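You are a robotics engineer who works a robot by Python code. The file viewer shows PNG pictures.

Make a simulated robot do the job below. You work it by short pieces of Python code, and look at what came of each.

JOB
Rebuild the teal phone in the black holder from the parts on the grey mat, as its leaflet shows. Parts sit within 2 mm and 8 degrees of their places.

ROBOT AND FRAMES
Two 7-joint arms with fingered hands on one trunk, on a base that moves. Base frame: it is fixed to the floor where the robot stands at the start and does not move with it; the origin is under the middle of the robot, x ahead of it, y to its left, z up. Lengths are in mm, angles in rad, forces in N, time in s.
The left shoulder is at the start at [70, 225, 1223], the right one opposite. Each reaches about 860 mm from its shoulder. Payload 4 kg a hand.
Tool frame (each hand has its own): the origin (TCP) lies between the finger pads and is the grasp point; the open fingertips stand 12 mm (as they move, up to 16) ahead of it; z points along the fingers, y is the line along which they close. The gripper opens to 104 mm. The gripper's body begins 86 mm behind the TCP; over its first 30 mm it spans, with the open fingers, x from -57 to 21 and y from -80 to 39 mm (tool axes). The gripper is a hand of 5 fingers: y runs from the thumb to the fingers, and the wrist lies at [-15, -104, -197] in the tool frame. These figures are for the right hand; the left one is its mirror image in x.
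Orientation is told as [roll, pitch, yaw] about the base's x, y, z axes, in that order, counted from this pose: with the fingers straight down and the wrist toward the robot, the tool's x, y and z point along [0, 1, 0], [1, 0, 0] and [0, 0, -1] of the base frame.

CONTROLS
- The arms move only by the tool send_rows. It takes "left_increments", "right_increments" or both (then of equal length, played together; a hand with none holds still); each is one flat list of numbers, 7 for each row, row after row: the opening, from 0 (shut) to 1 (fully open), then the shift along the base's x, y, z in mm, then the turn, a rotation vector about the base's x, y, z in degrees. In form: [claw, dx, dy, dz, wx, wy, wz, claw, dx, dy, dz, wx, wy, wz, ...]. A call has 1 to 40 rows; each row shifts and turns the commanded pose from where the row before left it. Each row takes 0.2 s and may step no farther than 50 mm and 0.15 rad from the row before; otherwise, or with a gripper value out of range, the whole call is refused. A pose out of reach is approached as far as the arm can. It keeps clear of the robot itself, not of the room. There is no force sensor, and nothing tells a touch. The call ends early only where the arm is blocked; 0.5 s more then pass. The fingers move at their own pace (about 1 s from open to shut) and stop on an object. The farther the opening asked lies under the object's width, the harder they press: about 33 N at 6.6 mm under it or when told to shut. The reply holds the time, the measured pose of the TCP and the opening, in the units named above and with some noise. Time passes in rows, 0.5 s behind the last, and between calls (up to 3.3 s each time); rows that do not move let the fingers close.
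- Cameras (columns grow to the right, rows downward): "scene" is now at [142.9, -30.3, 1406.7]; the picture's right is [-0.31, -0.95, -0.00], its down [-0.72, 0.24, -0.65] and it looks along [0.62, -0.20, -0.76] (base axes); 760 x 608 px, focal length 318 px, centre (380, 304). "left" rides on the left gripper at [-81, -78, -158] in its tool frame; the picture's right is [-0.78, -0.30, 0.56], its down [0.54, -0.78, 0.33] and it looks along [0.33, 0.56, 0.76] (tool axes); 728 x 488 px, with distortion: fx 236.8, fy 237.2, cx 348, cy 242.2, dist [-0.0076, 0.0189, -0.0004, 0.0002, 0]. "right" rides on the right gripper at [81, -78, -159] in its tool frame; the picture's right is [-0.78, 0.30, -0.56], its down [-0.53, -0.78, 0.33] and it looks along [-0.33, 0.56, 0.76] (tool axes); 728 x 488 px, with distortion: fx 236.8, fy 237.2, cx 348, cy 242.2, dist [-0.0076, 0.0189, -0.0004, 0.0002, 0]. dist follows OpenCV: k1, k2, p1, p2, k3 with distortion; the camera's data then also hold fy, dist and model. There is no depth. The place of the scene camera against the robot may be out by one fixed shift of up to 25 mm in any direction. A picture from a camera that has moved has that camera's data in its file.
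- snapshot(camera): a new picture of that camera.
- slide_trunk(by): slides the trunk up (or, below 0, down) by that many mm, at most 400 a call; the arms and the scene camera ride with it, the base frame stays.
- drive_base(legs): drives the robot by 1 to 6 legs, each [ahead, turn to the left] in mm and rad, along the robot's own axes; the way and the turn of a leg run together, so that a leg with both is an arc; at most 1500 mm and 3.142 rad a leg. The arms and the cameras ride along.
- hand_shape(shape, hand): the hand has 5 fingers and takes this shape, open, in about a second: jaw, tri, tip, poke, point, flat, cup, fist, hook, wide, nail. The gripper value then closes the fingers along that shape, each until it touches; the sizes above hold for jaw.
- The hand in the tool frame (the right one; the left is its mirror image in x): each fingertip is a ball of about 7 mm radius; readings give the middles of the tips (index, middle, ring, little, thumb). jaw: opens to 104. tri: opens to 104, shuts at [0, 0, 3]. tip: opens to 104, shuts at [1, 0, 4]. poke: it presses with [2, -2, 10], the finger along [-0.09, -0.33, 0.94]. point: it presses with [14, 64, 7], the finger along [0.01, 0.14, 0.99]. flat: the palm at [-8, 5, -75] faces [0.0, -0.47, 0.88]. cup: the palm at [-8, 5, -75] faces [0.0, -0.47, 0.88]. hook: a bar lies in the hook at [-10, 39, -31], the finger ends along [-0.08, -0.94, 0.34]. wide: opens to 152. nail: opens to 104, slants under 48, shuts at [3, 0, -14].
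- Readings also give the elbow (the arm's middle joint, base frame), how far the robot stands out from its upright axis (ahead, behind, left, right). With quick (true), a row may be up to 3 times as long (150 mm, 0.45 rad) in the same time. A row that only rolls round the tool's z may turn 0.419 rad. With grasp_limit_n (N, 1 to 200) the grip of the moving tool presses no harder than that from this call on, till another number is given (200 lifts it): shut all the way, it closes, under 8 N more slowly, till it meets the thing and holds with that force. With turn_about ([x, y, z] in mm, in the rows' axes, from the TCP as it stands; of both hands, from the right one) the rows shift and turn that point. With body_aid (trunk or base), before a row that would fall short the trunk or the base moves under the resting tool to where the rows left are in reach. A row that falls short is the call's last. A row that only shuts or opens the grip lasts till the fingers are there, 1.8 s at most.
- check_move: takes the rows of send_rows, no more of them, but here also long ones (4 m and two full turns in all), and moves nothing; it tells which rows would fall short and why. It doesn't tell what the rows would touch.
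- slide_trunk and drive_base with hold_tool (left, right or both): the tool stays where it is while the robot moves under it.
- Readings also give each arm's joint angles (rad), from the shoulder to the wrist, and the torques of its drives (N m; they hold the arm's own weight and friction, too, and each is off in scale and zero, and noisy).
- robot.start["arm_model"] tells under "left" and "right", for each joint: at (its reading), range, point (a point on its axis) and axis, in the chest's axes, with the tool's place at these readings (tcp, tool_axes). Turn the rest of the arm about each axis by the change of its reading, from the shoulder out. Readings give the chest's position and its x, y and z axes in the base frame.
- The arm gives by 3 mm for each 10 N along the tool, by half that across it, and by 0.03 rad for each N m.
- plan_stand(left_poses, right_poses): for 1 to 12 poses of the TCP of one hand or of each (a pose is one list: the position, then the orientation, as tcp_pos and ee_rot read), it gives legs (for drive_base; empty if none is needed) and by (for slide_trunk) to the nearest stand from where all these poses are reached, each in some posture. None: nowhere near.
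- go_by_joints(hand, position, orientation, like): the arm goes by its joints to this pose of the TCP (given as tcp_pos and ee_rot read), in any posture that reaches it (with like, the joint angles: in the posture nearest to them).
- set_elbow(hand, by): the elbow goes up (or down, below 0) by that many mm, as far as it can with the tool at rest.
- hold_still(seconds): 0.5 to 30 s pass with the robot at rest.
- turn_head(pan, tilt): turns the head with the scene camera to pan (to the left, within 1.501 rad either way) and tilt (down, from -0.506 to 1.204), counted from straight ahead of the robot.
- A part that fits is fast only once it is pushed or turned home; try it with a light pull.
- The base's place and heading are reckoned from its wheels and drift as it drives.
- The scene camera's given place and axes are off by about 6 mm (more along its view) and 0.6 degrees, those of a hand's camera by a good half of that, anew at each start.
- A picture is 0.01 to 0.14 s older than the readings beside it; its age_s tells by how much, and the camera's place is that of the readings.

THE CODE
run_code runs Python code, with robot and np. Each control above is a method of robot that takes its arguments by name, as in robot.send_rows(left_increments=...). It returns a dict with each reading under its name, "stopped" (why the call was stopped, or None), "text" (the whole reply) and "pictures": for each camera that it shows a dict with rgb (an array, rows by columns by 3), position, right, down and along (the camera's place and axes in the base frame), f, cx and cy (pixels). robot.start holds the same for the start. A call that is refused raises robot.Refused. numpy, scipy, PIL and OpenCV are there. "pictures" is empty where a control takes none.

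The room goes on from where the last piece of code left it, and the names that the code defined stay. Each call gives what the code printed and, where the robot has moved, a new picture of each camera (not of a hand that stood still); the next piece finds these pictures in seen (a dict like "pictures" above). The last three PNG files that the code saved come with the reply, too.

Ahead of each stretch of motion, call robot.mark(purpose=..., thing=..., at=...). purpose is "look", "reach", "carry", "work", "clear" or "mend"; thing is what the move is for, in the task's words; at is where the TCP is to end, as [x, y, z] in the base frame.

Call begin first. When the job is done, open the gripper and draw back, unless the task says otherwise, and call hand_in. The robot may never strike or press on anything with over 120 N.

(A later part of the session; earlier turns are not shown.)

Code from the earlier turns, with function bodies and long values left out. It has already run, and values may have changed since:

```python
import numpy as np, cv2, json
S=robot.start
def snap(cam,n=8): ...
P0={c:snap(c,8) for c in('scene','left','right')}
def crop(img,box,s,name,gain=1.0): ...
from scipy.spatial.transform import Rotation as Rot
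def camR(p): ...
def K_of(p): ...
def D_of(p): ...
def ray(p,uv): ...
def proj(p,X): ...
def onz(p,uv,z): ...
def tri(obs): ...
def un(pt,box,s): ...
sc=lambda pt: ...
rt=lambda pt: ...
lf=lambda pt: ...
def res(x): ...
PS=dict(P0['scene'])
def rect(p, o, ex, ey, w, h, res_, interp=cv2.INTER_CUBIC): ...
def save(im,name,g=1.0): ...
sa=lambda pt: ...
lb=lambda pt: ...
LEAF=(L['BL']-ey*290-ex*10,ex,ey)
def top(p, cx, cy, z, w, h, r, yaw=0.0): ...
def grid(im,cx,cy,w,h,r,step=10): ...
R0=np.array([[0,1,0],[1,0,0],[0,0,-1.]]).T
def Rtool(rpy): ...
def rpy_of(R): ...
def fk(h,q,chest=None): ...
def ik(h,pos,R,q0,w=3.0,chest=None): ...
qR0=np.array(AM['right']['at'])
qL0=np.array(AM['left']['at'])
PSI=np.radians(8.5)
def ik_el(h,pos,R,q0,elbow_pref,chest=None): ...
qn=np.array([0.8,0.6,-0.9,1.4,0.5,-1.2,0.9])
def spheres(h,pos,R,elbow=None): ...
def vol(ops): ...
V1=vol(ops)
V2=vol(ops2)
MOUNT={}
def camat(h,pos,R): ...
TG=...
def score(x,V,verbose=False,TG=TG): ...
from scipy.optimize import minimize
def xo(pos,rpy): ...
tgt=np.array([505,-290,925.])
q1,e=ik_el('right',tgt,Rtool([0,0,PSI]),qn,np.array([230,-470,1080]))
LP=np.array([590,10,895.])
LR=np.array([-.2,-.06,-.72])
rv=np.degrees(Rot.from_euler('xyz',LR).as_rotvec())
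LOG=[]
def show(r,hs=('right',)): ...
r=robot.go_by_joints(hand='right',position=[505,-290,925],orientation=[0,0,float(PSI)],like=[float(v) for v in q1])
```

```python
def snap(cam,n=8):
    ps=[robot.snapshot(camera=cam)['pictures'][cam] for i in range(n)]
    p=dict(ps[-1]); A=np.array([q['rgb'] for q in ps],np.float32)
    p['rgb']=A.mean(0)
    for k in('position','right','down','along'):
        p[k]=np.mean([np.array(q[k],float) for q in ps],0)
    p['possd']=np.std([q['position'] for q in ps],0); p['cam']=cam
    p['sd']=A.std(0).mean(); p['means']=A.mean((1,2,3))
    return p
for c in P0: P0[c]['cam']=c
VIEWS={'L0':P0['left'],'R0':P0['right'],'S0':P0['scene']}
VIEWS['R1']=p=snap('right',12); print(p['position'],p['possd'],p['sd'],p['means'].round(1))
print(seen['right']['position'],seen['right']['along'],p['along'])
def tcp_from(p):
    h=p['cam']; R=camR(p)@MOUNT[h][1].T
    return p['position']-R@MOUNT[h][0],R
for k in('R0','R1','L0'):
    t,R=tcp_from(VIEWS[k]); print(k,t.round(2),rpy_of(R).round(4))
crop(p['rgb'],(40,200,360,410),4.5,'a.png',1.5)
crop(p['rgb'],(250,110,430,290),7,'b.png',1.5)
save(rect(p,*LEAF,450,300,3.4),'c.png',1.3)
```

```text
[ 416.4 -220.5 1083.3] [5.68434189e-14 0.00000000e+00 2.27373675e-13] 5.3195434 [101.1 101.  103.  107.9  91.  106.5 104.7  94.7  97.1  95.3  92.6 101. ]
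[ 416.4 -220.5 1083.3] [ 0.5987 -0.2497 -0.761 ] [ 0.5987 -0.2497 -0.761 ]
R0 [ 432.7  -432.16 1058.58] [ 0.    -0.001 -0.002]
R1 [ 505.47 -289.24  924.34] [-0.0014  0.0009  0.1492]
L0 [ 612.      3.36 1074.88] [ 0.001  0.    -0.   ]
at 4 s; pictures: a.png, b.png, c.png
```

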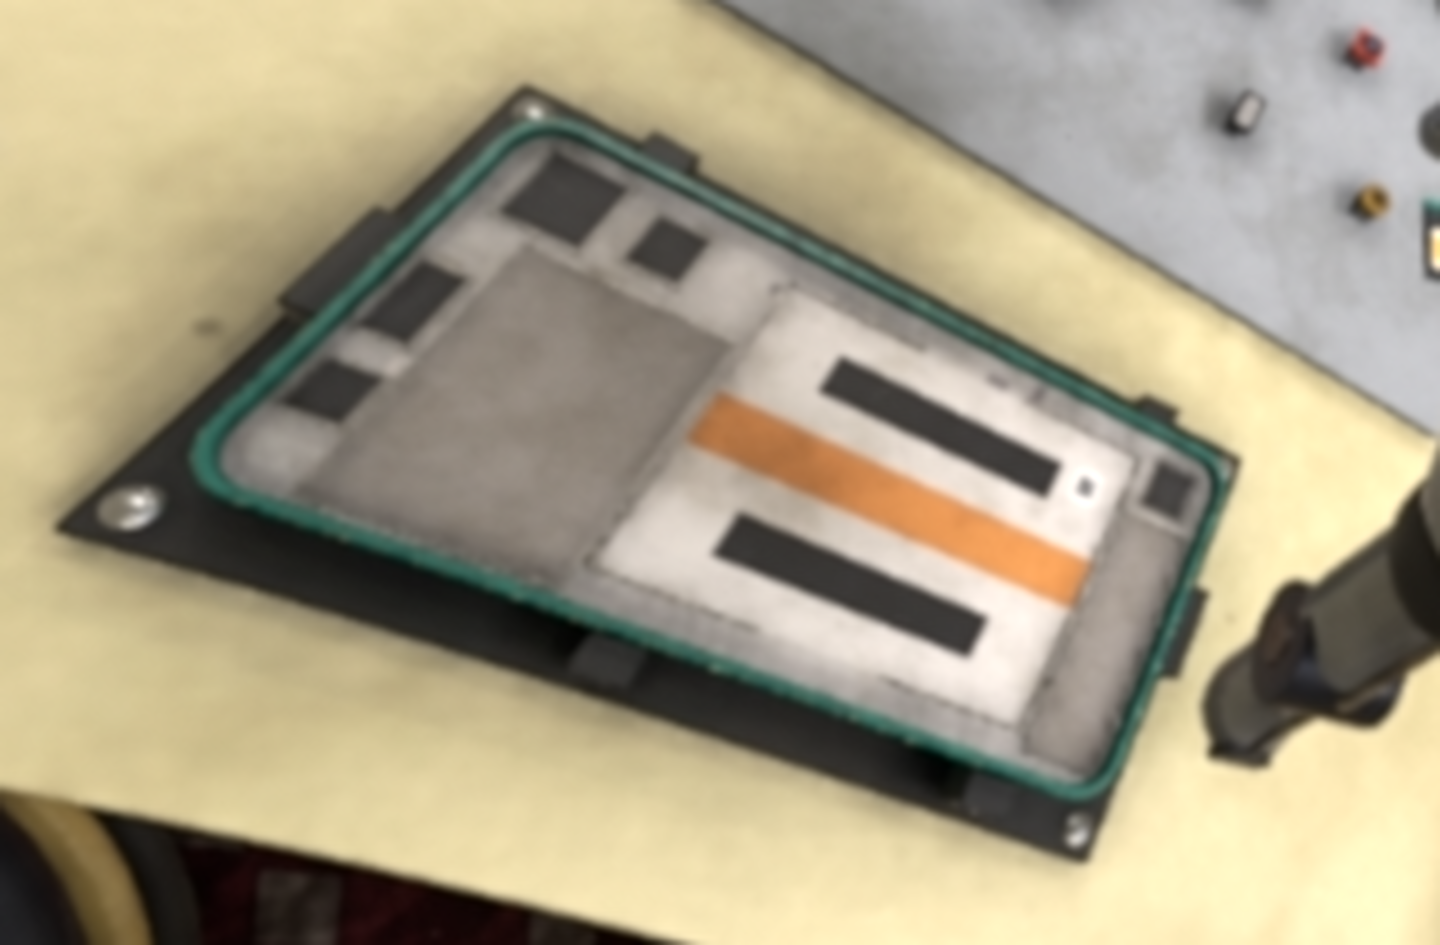

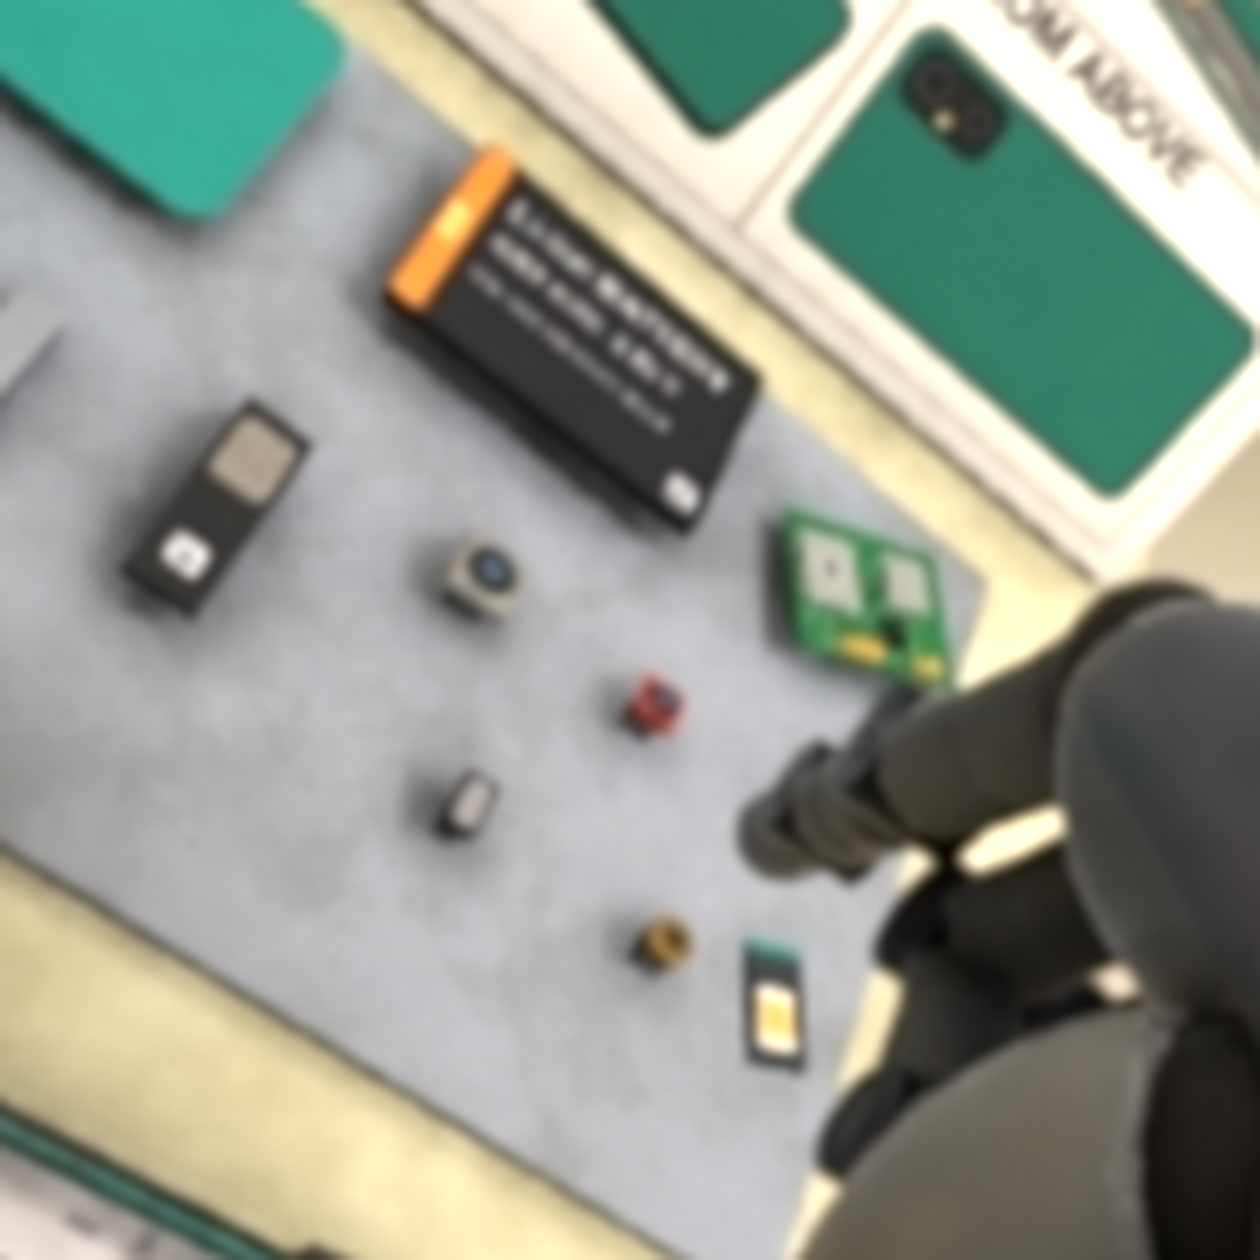

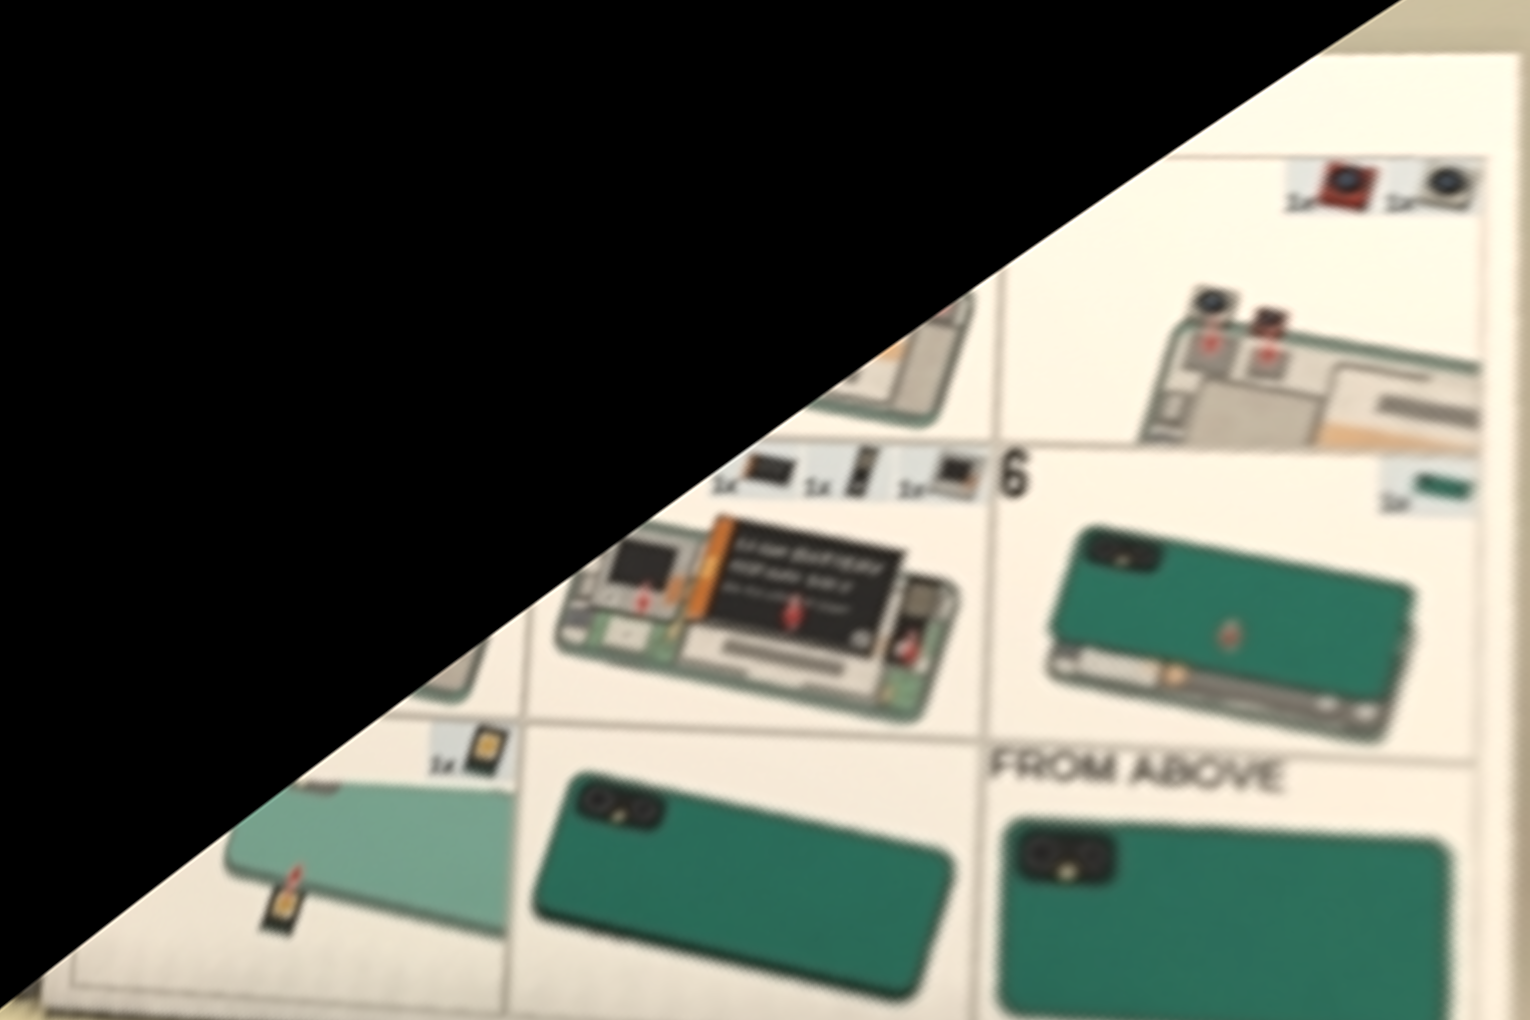

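```python
from scipy.spatial.transform import Slerp
from scipy.interpolate import PchipInterpolator
CMD={'right':dict(p=np.array([505,-290,925.]),R=Rtool([0,0,PSI]),g=1.0),'left':dict(p=np.array(S['left_tcp_pos'],float),R=Rtool([0,0,0]),g=1.0)}
def plan(h,wps,n=None,vmax=40,wmax=0.125,ease=True):
    # wps: list of (pos,R or None,g or None); returns rows (n x 7) on a smooth path
    c=CMD[h]; P=[c['p']];Rs=[c['R']];G=[c['g']]
    for p,R,g in wps:
        P.append(np.array(p,float)); Rs.append(Rs[-1] if R is None else R); G.append(G[-1] if g is None else g)
    P=np.array(P); RV=[np.zeros(3)]
    for a,b in zip(Rs[:-1],Rs[1:]): RV.append(RV[-1]+Rot.from_matrix(b@a.T).as_rotvec())
    RV=np.array(RV)
    seg=np.maximum(np.maximum(np.linalg.norm(np.diff(P,axis=0),axis=1)/vmax,np.linalg.norm(np.diff(RV,axis=0),axis=1)/wmax),1e-3)
    seg=seg**0.75; s=np.r_[0,np.cumsum(seg)]/seg.sum()
    fP=PchipInterpolator(s,P); sl=Slerp(s,Rot.from_matrix(np.array(Rs)))
    def mk(n):
        t=np.linspace(0,1,n+1)
        if ease: t=0.35*t+0.65*(3*t*t-2*t**3)
        t=np.clip(t,0,s[-1])
        X=fP(t); X[-1]=P[-1]; Q=sl(t); g=np.interp(t,s,G)
        rows=np.c_[g[1:],np.diff(X,axis=0),np.degrees((Q[1:]*Q[:-1].inv()).as_rotvec())]
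        return rows
    if n is None:
        for n in range(1,41):
            rows=mk(n)
            if np.linalg.norm(rows[:,1:4],axis=1).max()<=vmax+1e-6 and np.radians(np.linalg.norm(rows[:,4:],axis=1).max())<=wmax+1e-6: break
    else: rows=mk(n)
    return rows
def apply_rows(h,rows):
    c=CMD[h]
    for r in rows:
        c['p']=c['p']+r[1:4]; c['R']=Rot.from_rotvec(np.radians(r[4:])).as_matrix()@c['R']; c['g']=float(r[0])
LAST={}
def send(right=None,left=None,quiet=False,**kw):
    a={}
    if right is not None: right=np.atleast_2d(np.array(right,float)); right[:,0]=np.clip(right[:,0],0,1); a['right_increments']=[float(v) for v in right.ravel()]
    if left is not None: left=np.atleast_2d(np.array(left,float)); left[:,0]=np.clip(left[:,0],0,1); a['left_increments']=[float(v) for v in left.ravel()]
    r=robot.send_rows(**a,**kw)
    if right is not None: apply_rows('right',right)
    if left is not None: apply_rows('left',left)
    LAST.clear(); LAST.update(r)
    hs=[h for h,x in(('right',right),('left',left)) if x is not None]
    if r['stopped']: print('STOPPED',r['text'])
    show(r,hs)
    for h in hs: 
        print('  cmd',h,CMD[h]['p'].round(2),rpy_of(CMD[h]['R']).round(4),round(CMD[h]['g'],3),'pics',list(r['pictures']))
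        LOG[-1]['cmd_'+h]=dict(CMD[h])
    return r
robot.mark(purpose='reach',thing='vibration motor (gold); left hand takes its viewing place',at=[545,-294,880])
rl=plan('left',[(LP,Rtool(LR),0.0)]); n=len(rl); print(n)
rr=plan('right',[((545,-294,880),None,20/104)],n=n)
r=send(right=rr,left=rl)
VIEWS['R2']=snap('right',12); VIEWS['L1']=snap('left',12)
for k in('R2','L1'):
    t,R=tcp_from(VIEWS[k]); print(k,t.round(2),rpy_of(R).round(4))
crop(VIEWS['R2']['rgb'],(280,210,430,340),8,'a.png',1.8)
crop(VIEWS['L1']['rgb'],(400,0,728,260),4.5,'b.png',1.4)
```

```text
8
t 6.3 stopped None
right [545.9, -294.4, 878.9] [-0.002, 0.004, 0.148] gap 26.4 tips [[3.0, 16.5, -14.9], [-8.5, -4.0, -48.4], [-25.0, -6.8, -55.7], [-36.2, -7.6, -62.2], [1.9, -20.2, -16.3]] q [0.541, 0.983, -0.702, 1.866, 0.756, -1.08, 0.545] tq [6.52, 6.85, 8.92, 5.69, -0.4, 0.32, 0.05]
left [591.0, 10.8, 895.9] [-0.197, -0.062, -0.717] gap 10.7 tips [[-6.0, 12.5, 4.8], [10.8, 13.1, 4.3], [26.9, 13.8, -0.2], [43.0, 14.8, -11.1], [1.0, -15.0, 2.9]] q [0.866, 0.391, -0.93, 1.485, 1.002, -1.054, 0.129] tq [14.84, 1.9, 4.44, 3.47, 0.06, 0.91, 0.11]
  cmd right [ 545. -294.  880.] [0.     0.     0.1484] 0.192 pics []
  cmd left [590.  10. 895.] [-0.2  -0.06 -0.72] 0.0 pics []
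R2 [ 545.03 -294.21  878.77] [0.0011 0.0004 0.1497]
L1 [590.94   9.9  897.61] [-0.1981 -0.0597 -0.7165]
at 6 s; pictures: scene, right, left, a.png, b.png
```

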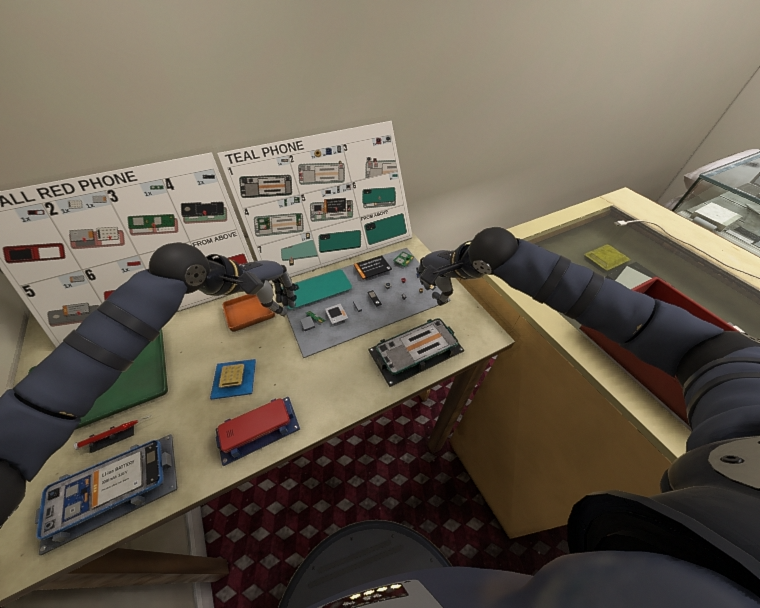

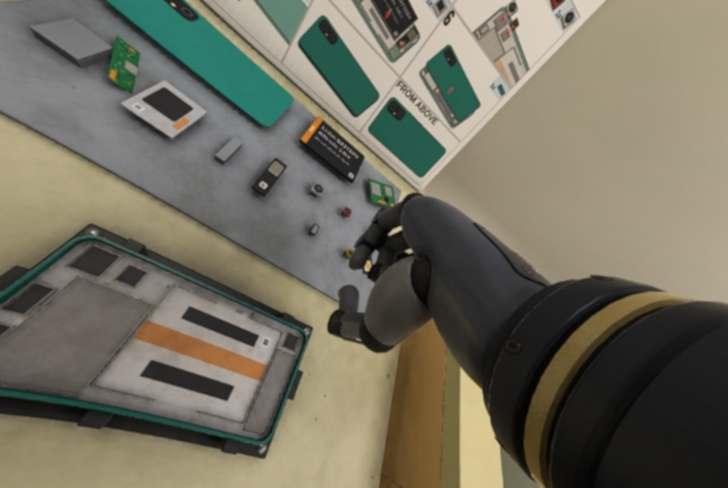

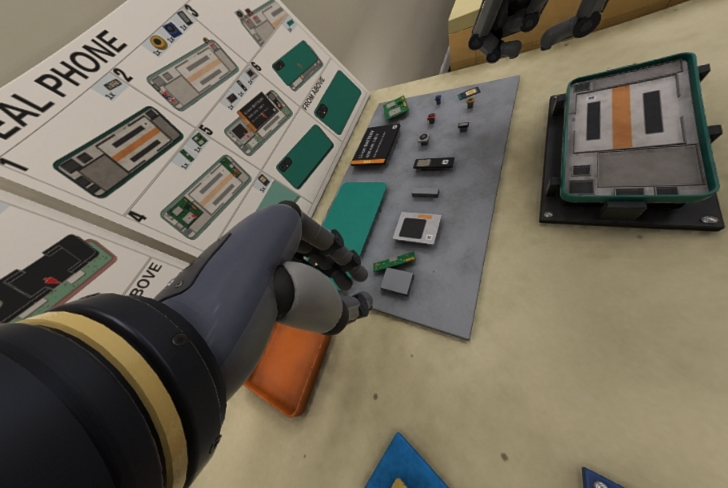

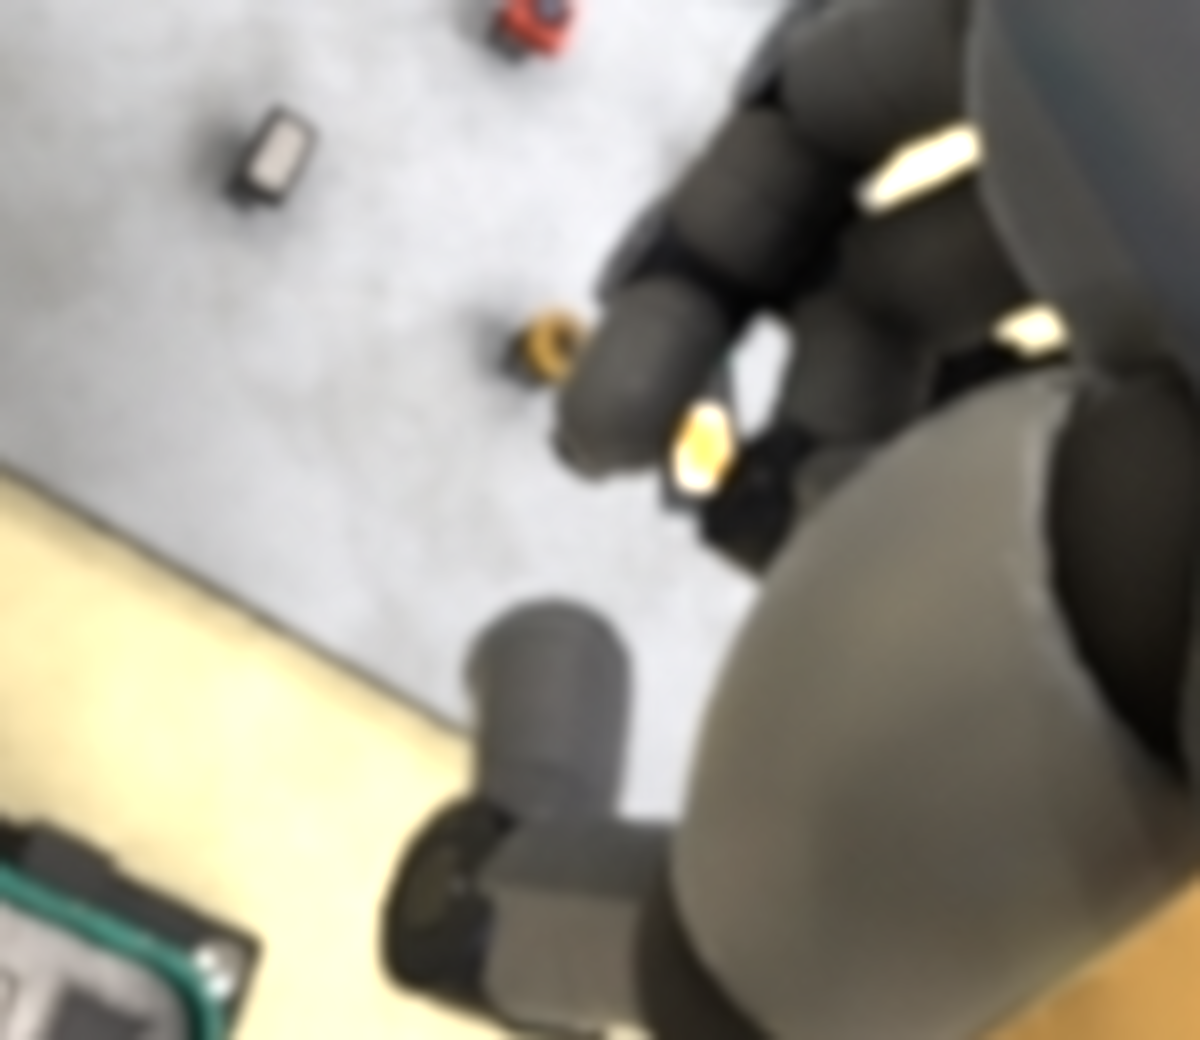

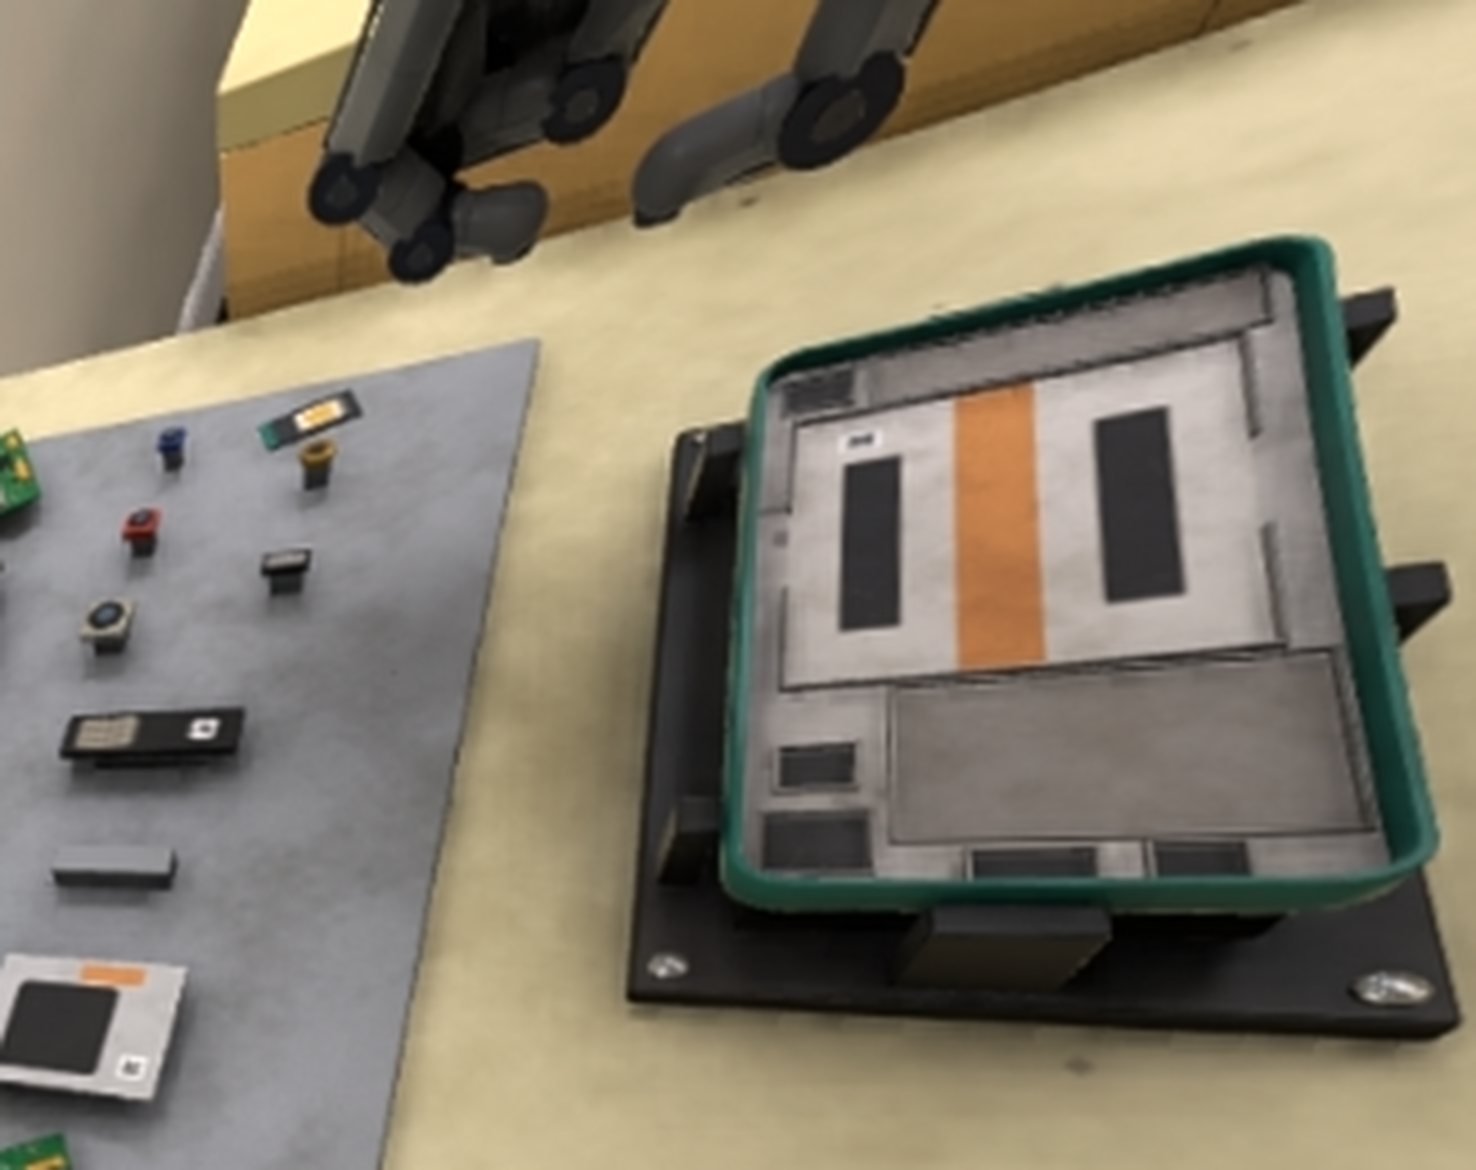

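```python
r=robot.snapshot(camera='right'); print(r.keys(), r['text'], r['pictures']['right']['position'], r['pictures']['right'].keys())
print(VIEWS['R2']['position'],VIEWS['L1']['position'],seen['left']['position'],seen['right']['position'])
r=robot.check_move(right_increments=[0.19,0,0,0,0,0,0]); print(r.keys(),r['text'])
VIEWS['L1']=snap('left',24); VIEWS['R2']=snap('right',24)
def look(p,X,w,h,r,up=(0,0,1)):
    # virtual pinhole view aimed at X; w,h in mm at X's distance, r px per mm
    X=np.array(X,float); d=X-p['position']; d/=np.linalg.norm(d)
    ex=np.cross(d,up); ex/=np.linalg.norm(ex); ey=np.cross(d,ex)
    o=X-ex*w/2-ey*h/2
    im=rect(p,o,ex,ey,w,h,r,cv2.INTER_LANCZOS4)
    def to(Y):
        Y=np.array(Y,float).reshape(-1,3); v=Y-p['position']; t=((X-p['position'])@d)/(v@d); Q=p['position']+v*t[:,None]-o
        return np.c_[Q@ex,Q@ey]*r-.5
    def back(uv):
        uv=(np.array(uv,float).reshape(-1,2)+.5)/r
        return proj(p,o+uv[:,:1]*ex+uv[:,1:]*ey)
    return im,to,back
def gam(im,g=0.6,k=1.0): return 255*(np.clip(im*k,0,255)/255)**g
im,_,_=look(VIEWS['L1'],(547,-292,895),110,60,13); save(gam(im,.6,1.3),'a.png')
im,_,_=look(VIEWS['L1'],(470,-270,845),110,70,13); save(gam(im,.9,1.3),'b.png')
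im,_,_=look(VIEWS['L1'],(640,-280,830),180,90,8); save(gam(im,.9,1.3),'c.png')
```

```text
dict_keys(['stopped', 'text', 'taken', 'pictures']) taken [ 455.9 -225.9 1037.9] dict_keys(['position', 'right', 'down', 'along', 'f', 'cx', 'cy', 'fy', 'dist', 'model', 'age_s', 'rgb'])
[ 455.90833333 -225.90833333 1037.89166667] [ 492.8   31.3 1063.5] [ 492.8   31.3 1063.5] [ 455.9 -225.9 1037.9]
dict_keys(['stopped', 'text', 'every row is in reach', 'right fingertips at the last pose, as now bent (base frame)', 'pictures']) every row is in reach
right fingertips at the last pose, as now bent (base frame): [[556.0, -288.0, 896.0], [542.0, -304.0, 929.0], [542.0, -320.0, 937.0], [542.0, -331.0, 943.0], [528.0, -295.0, 896.0]]
at 6 s; pictures: scene, a.png, b.png, c.png
```

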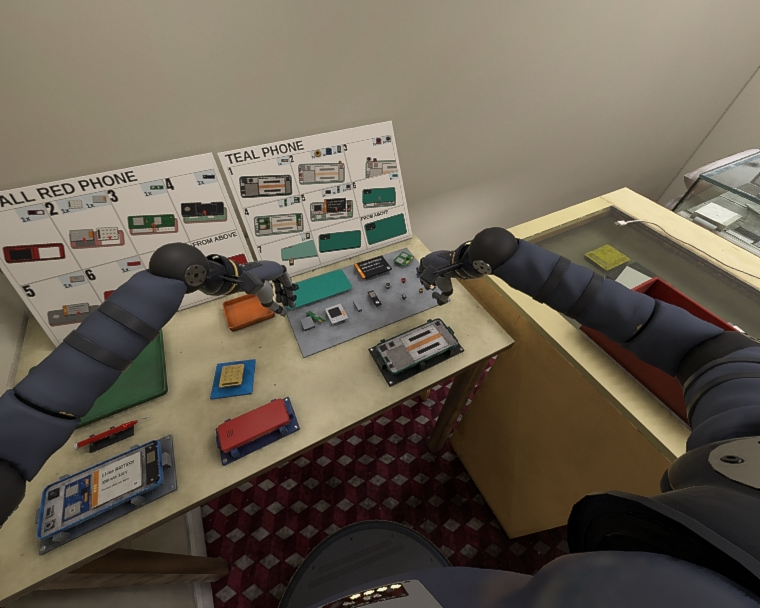

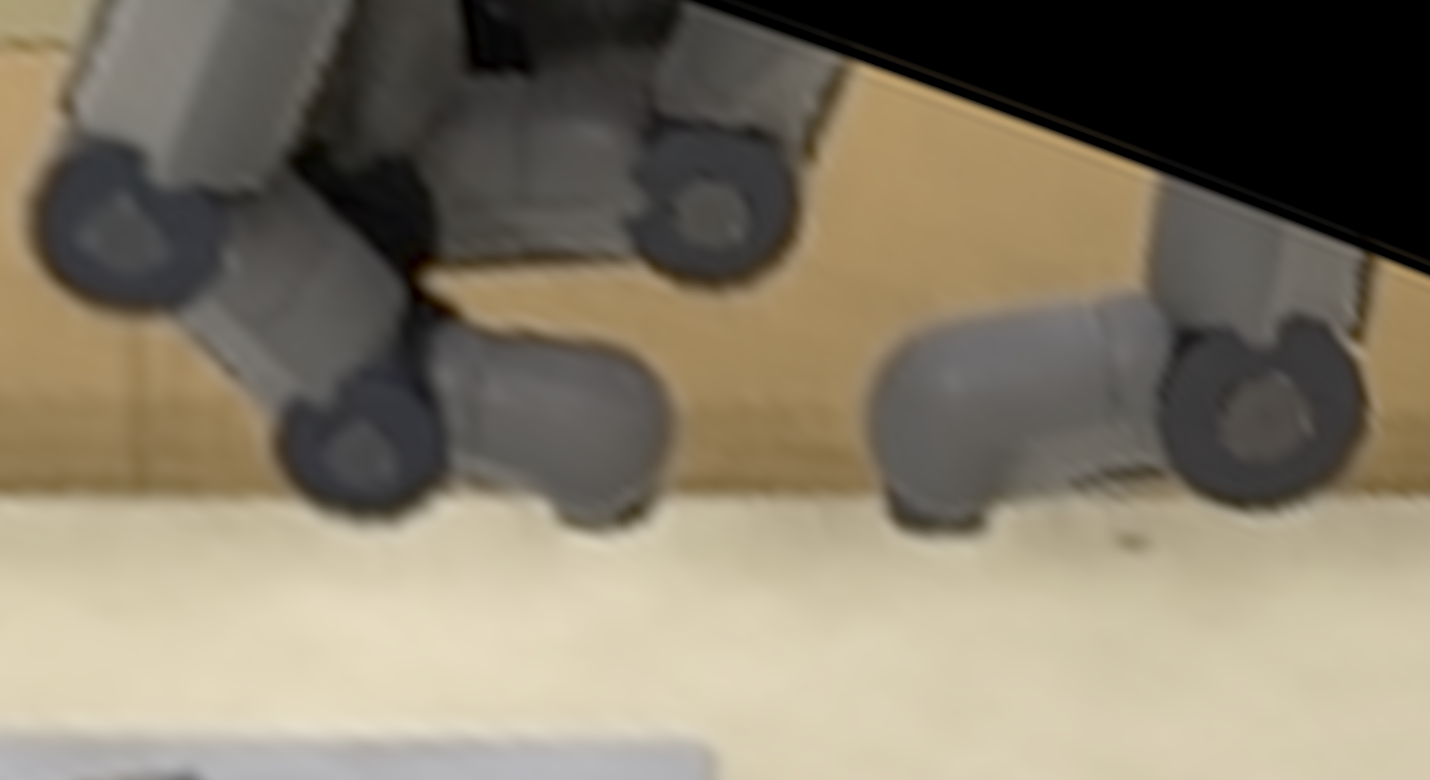

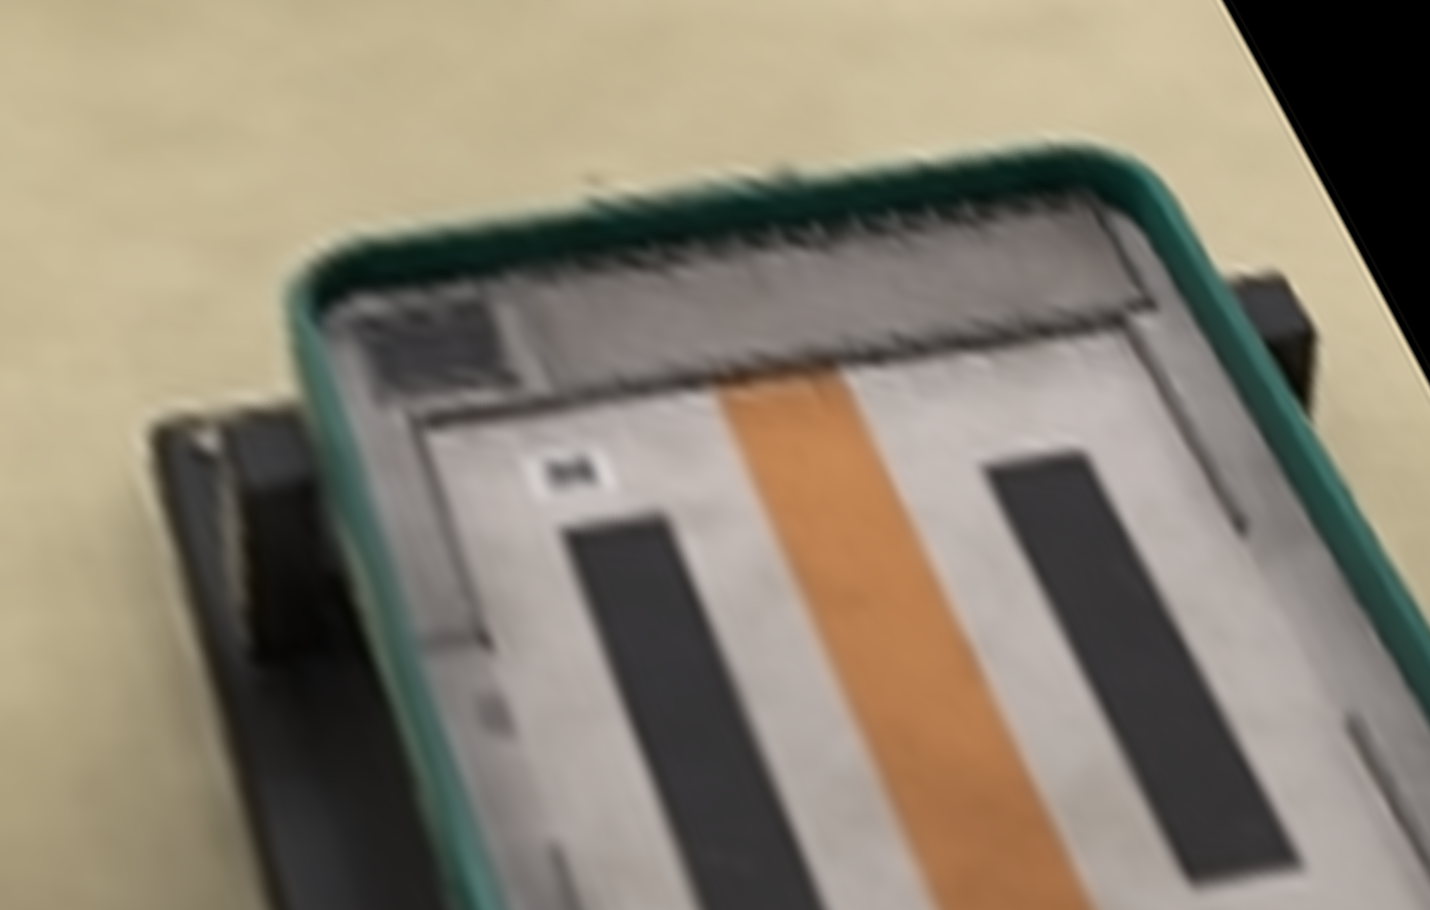

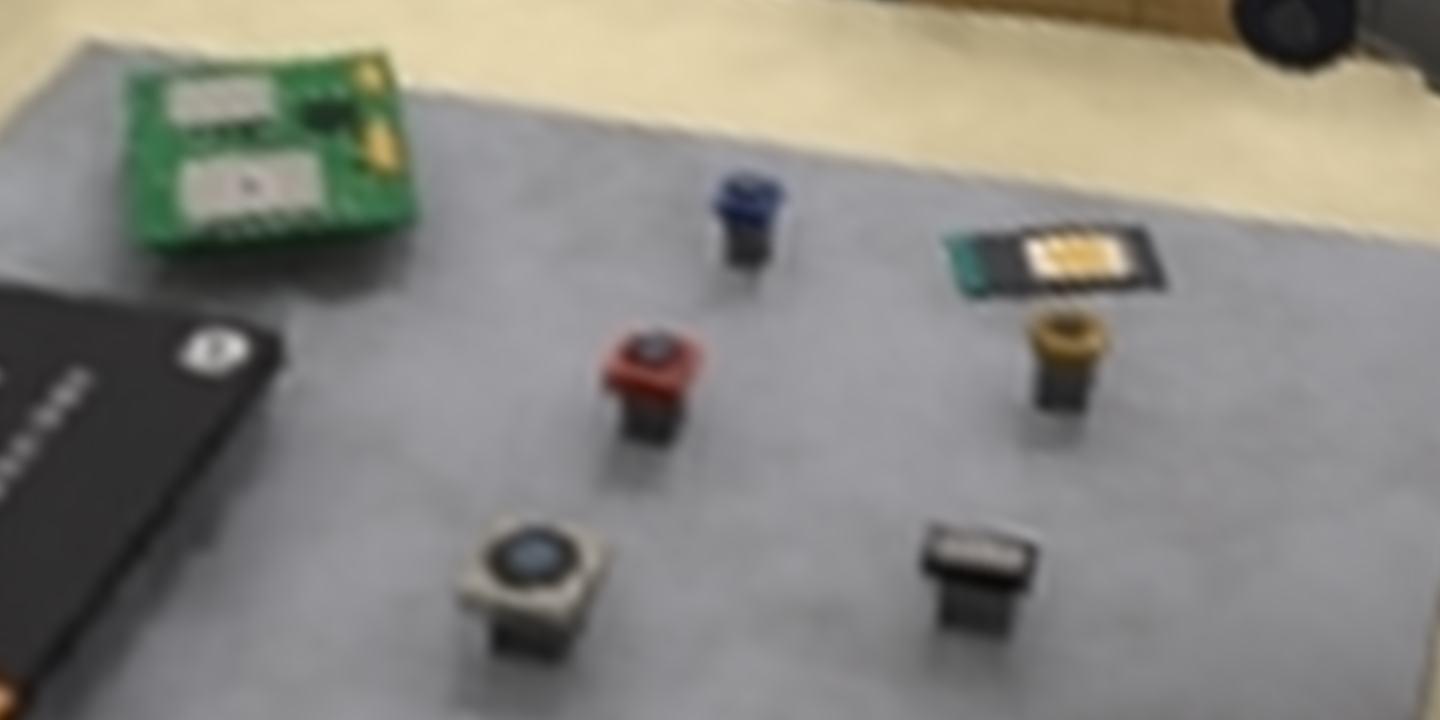

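```python
from scipy.ndimage import gaussian_filter
CAL={'left':np.zeros(6),'right':np.zeros(6),'scene':np.array([-0.5,-18.5,-19,0,0,0.])}
DV={}
def cal(p,x=None,dv=None):
    x=CAL[p['cam']] if x is None else x
    R=camR(p); q=dict(p)
    if p['cam']=='scene': q['position']=p['position']+x[:3]
    else: q['position']=p['position']+R@x[:3]
    R=R@Rot.from_rotvec(x[3:6]).as_matrix()
    if dv is not None:
        q['position']=q['position']+dv[:3]; R=Rot.from_rotvec(dv[3:]).as_matrix()@R
    q['right'],q['down'],q['along']=R.T
    return q
def V(k): return cal(VIEWS[k],None,DV.get(k))
ims=[grid(top(V(k),460,-235,845,200,120,3.8)*1.3,460,-235,200,120,3.8) for k in('R0','R1','R2','L1')]
save(np.vstack([np.hstack(ims[:2]),np.hstack(ims[2:])]),'a.png')
ims=[grid(top(V(k),640,-170,833,400,270,1.95)*1.3,640,-170,400,270,1.95,20) for k in('L0','R1','R2','L1')]
save(np.vstack([np.hstack(ims[:2]),np.hstack(ims[2:])]),'b.png')
```

```text
at 6 s; pictures: a.png, b.png
```

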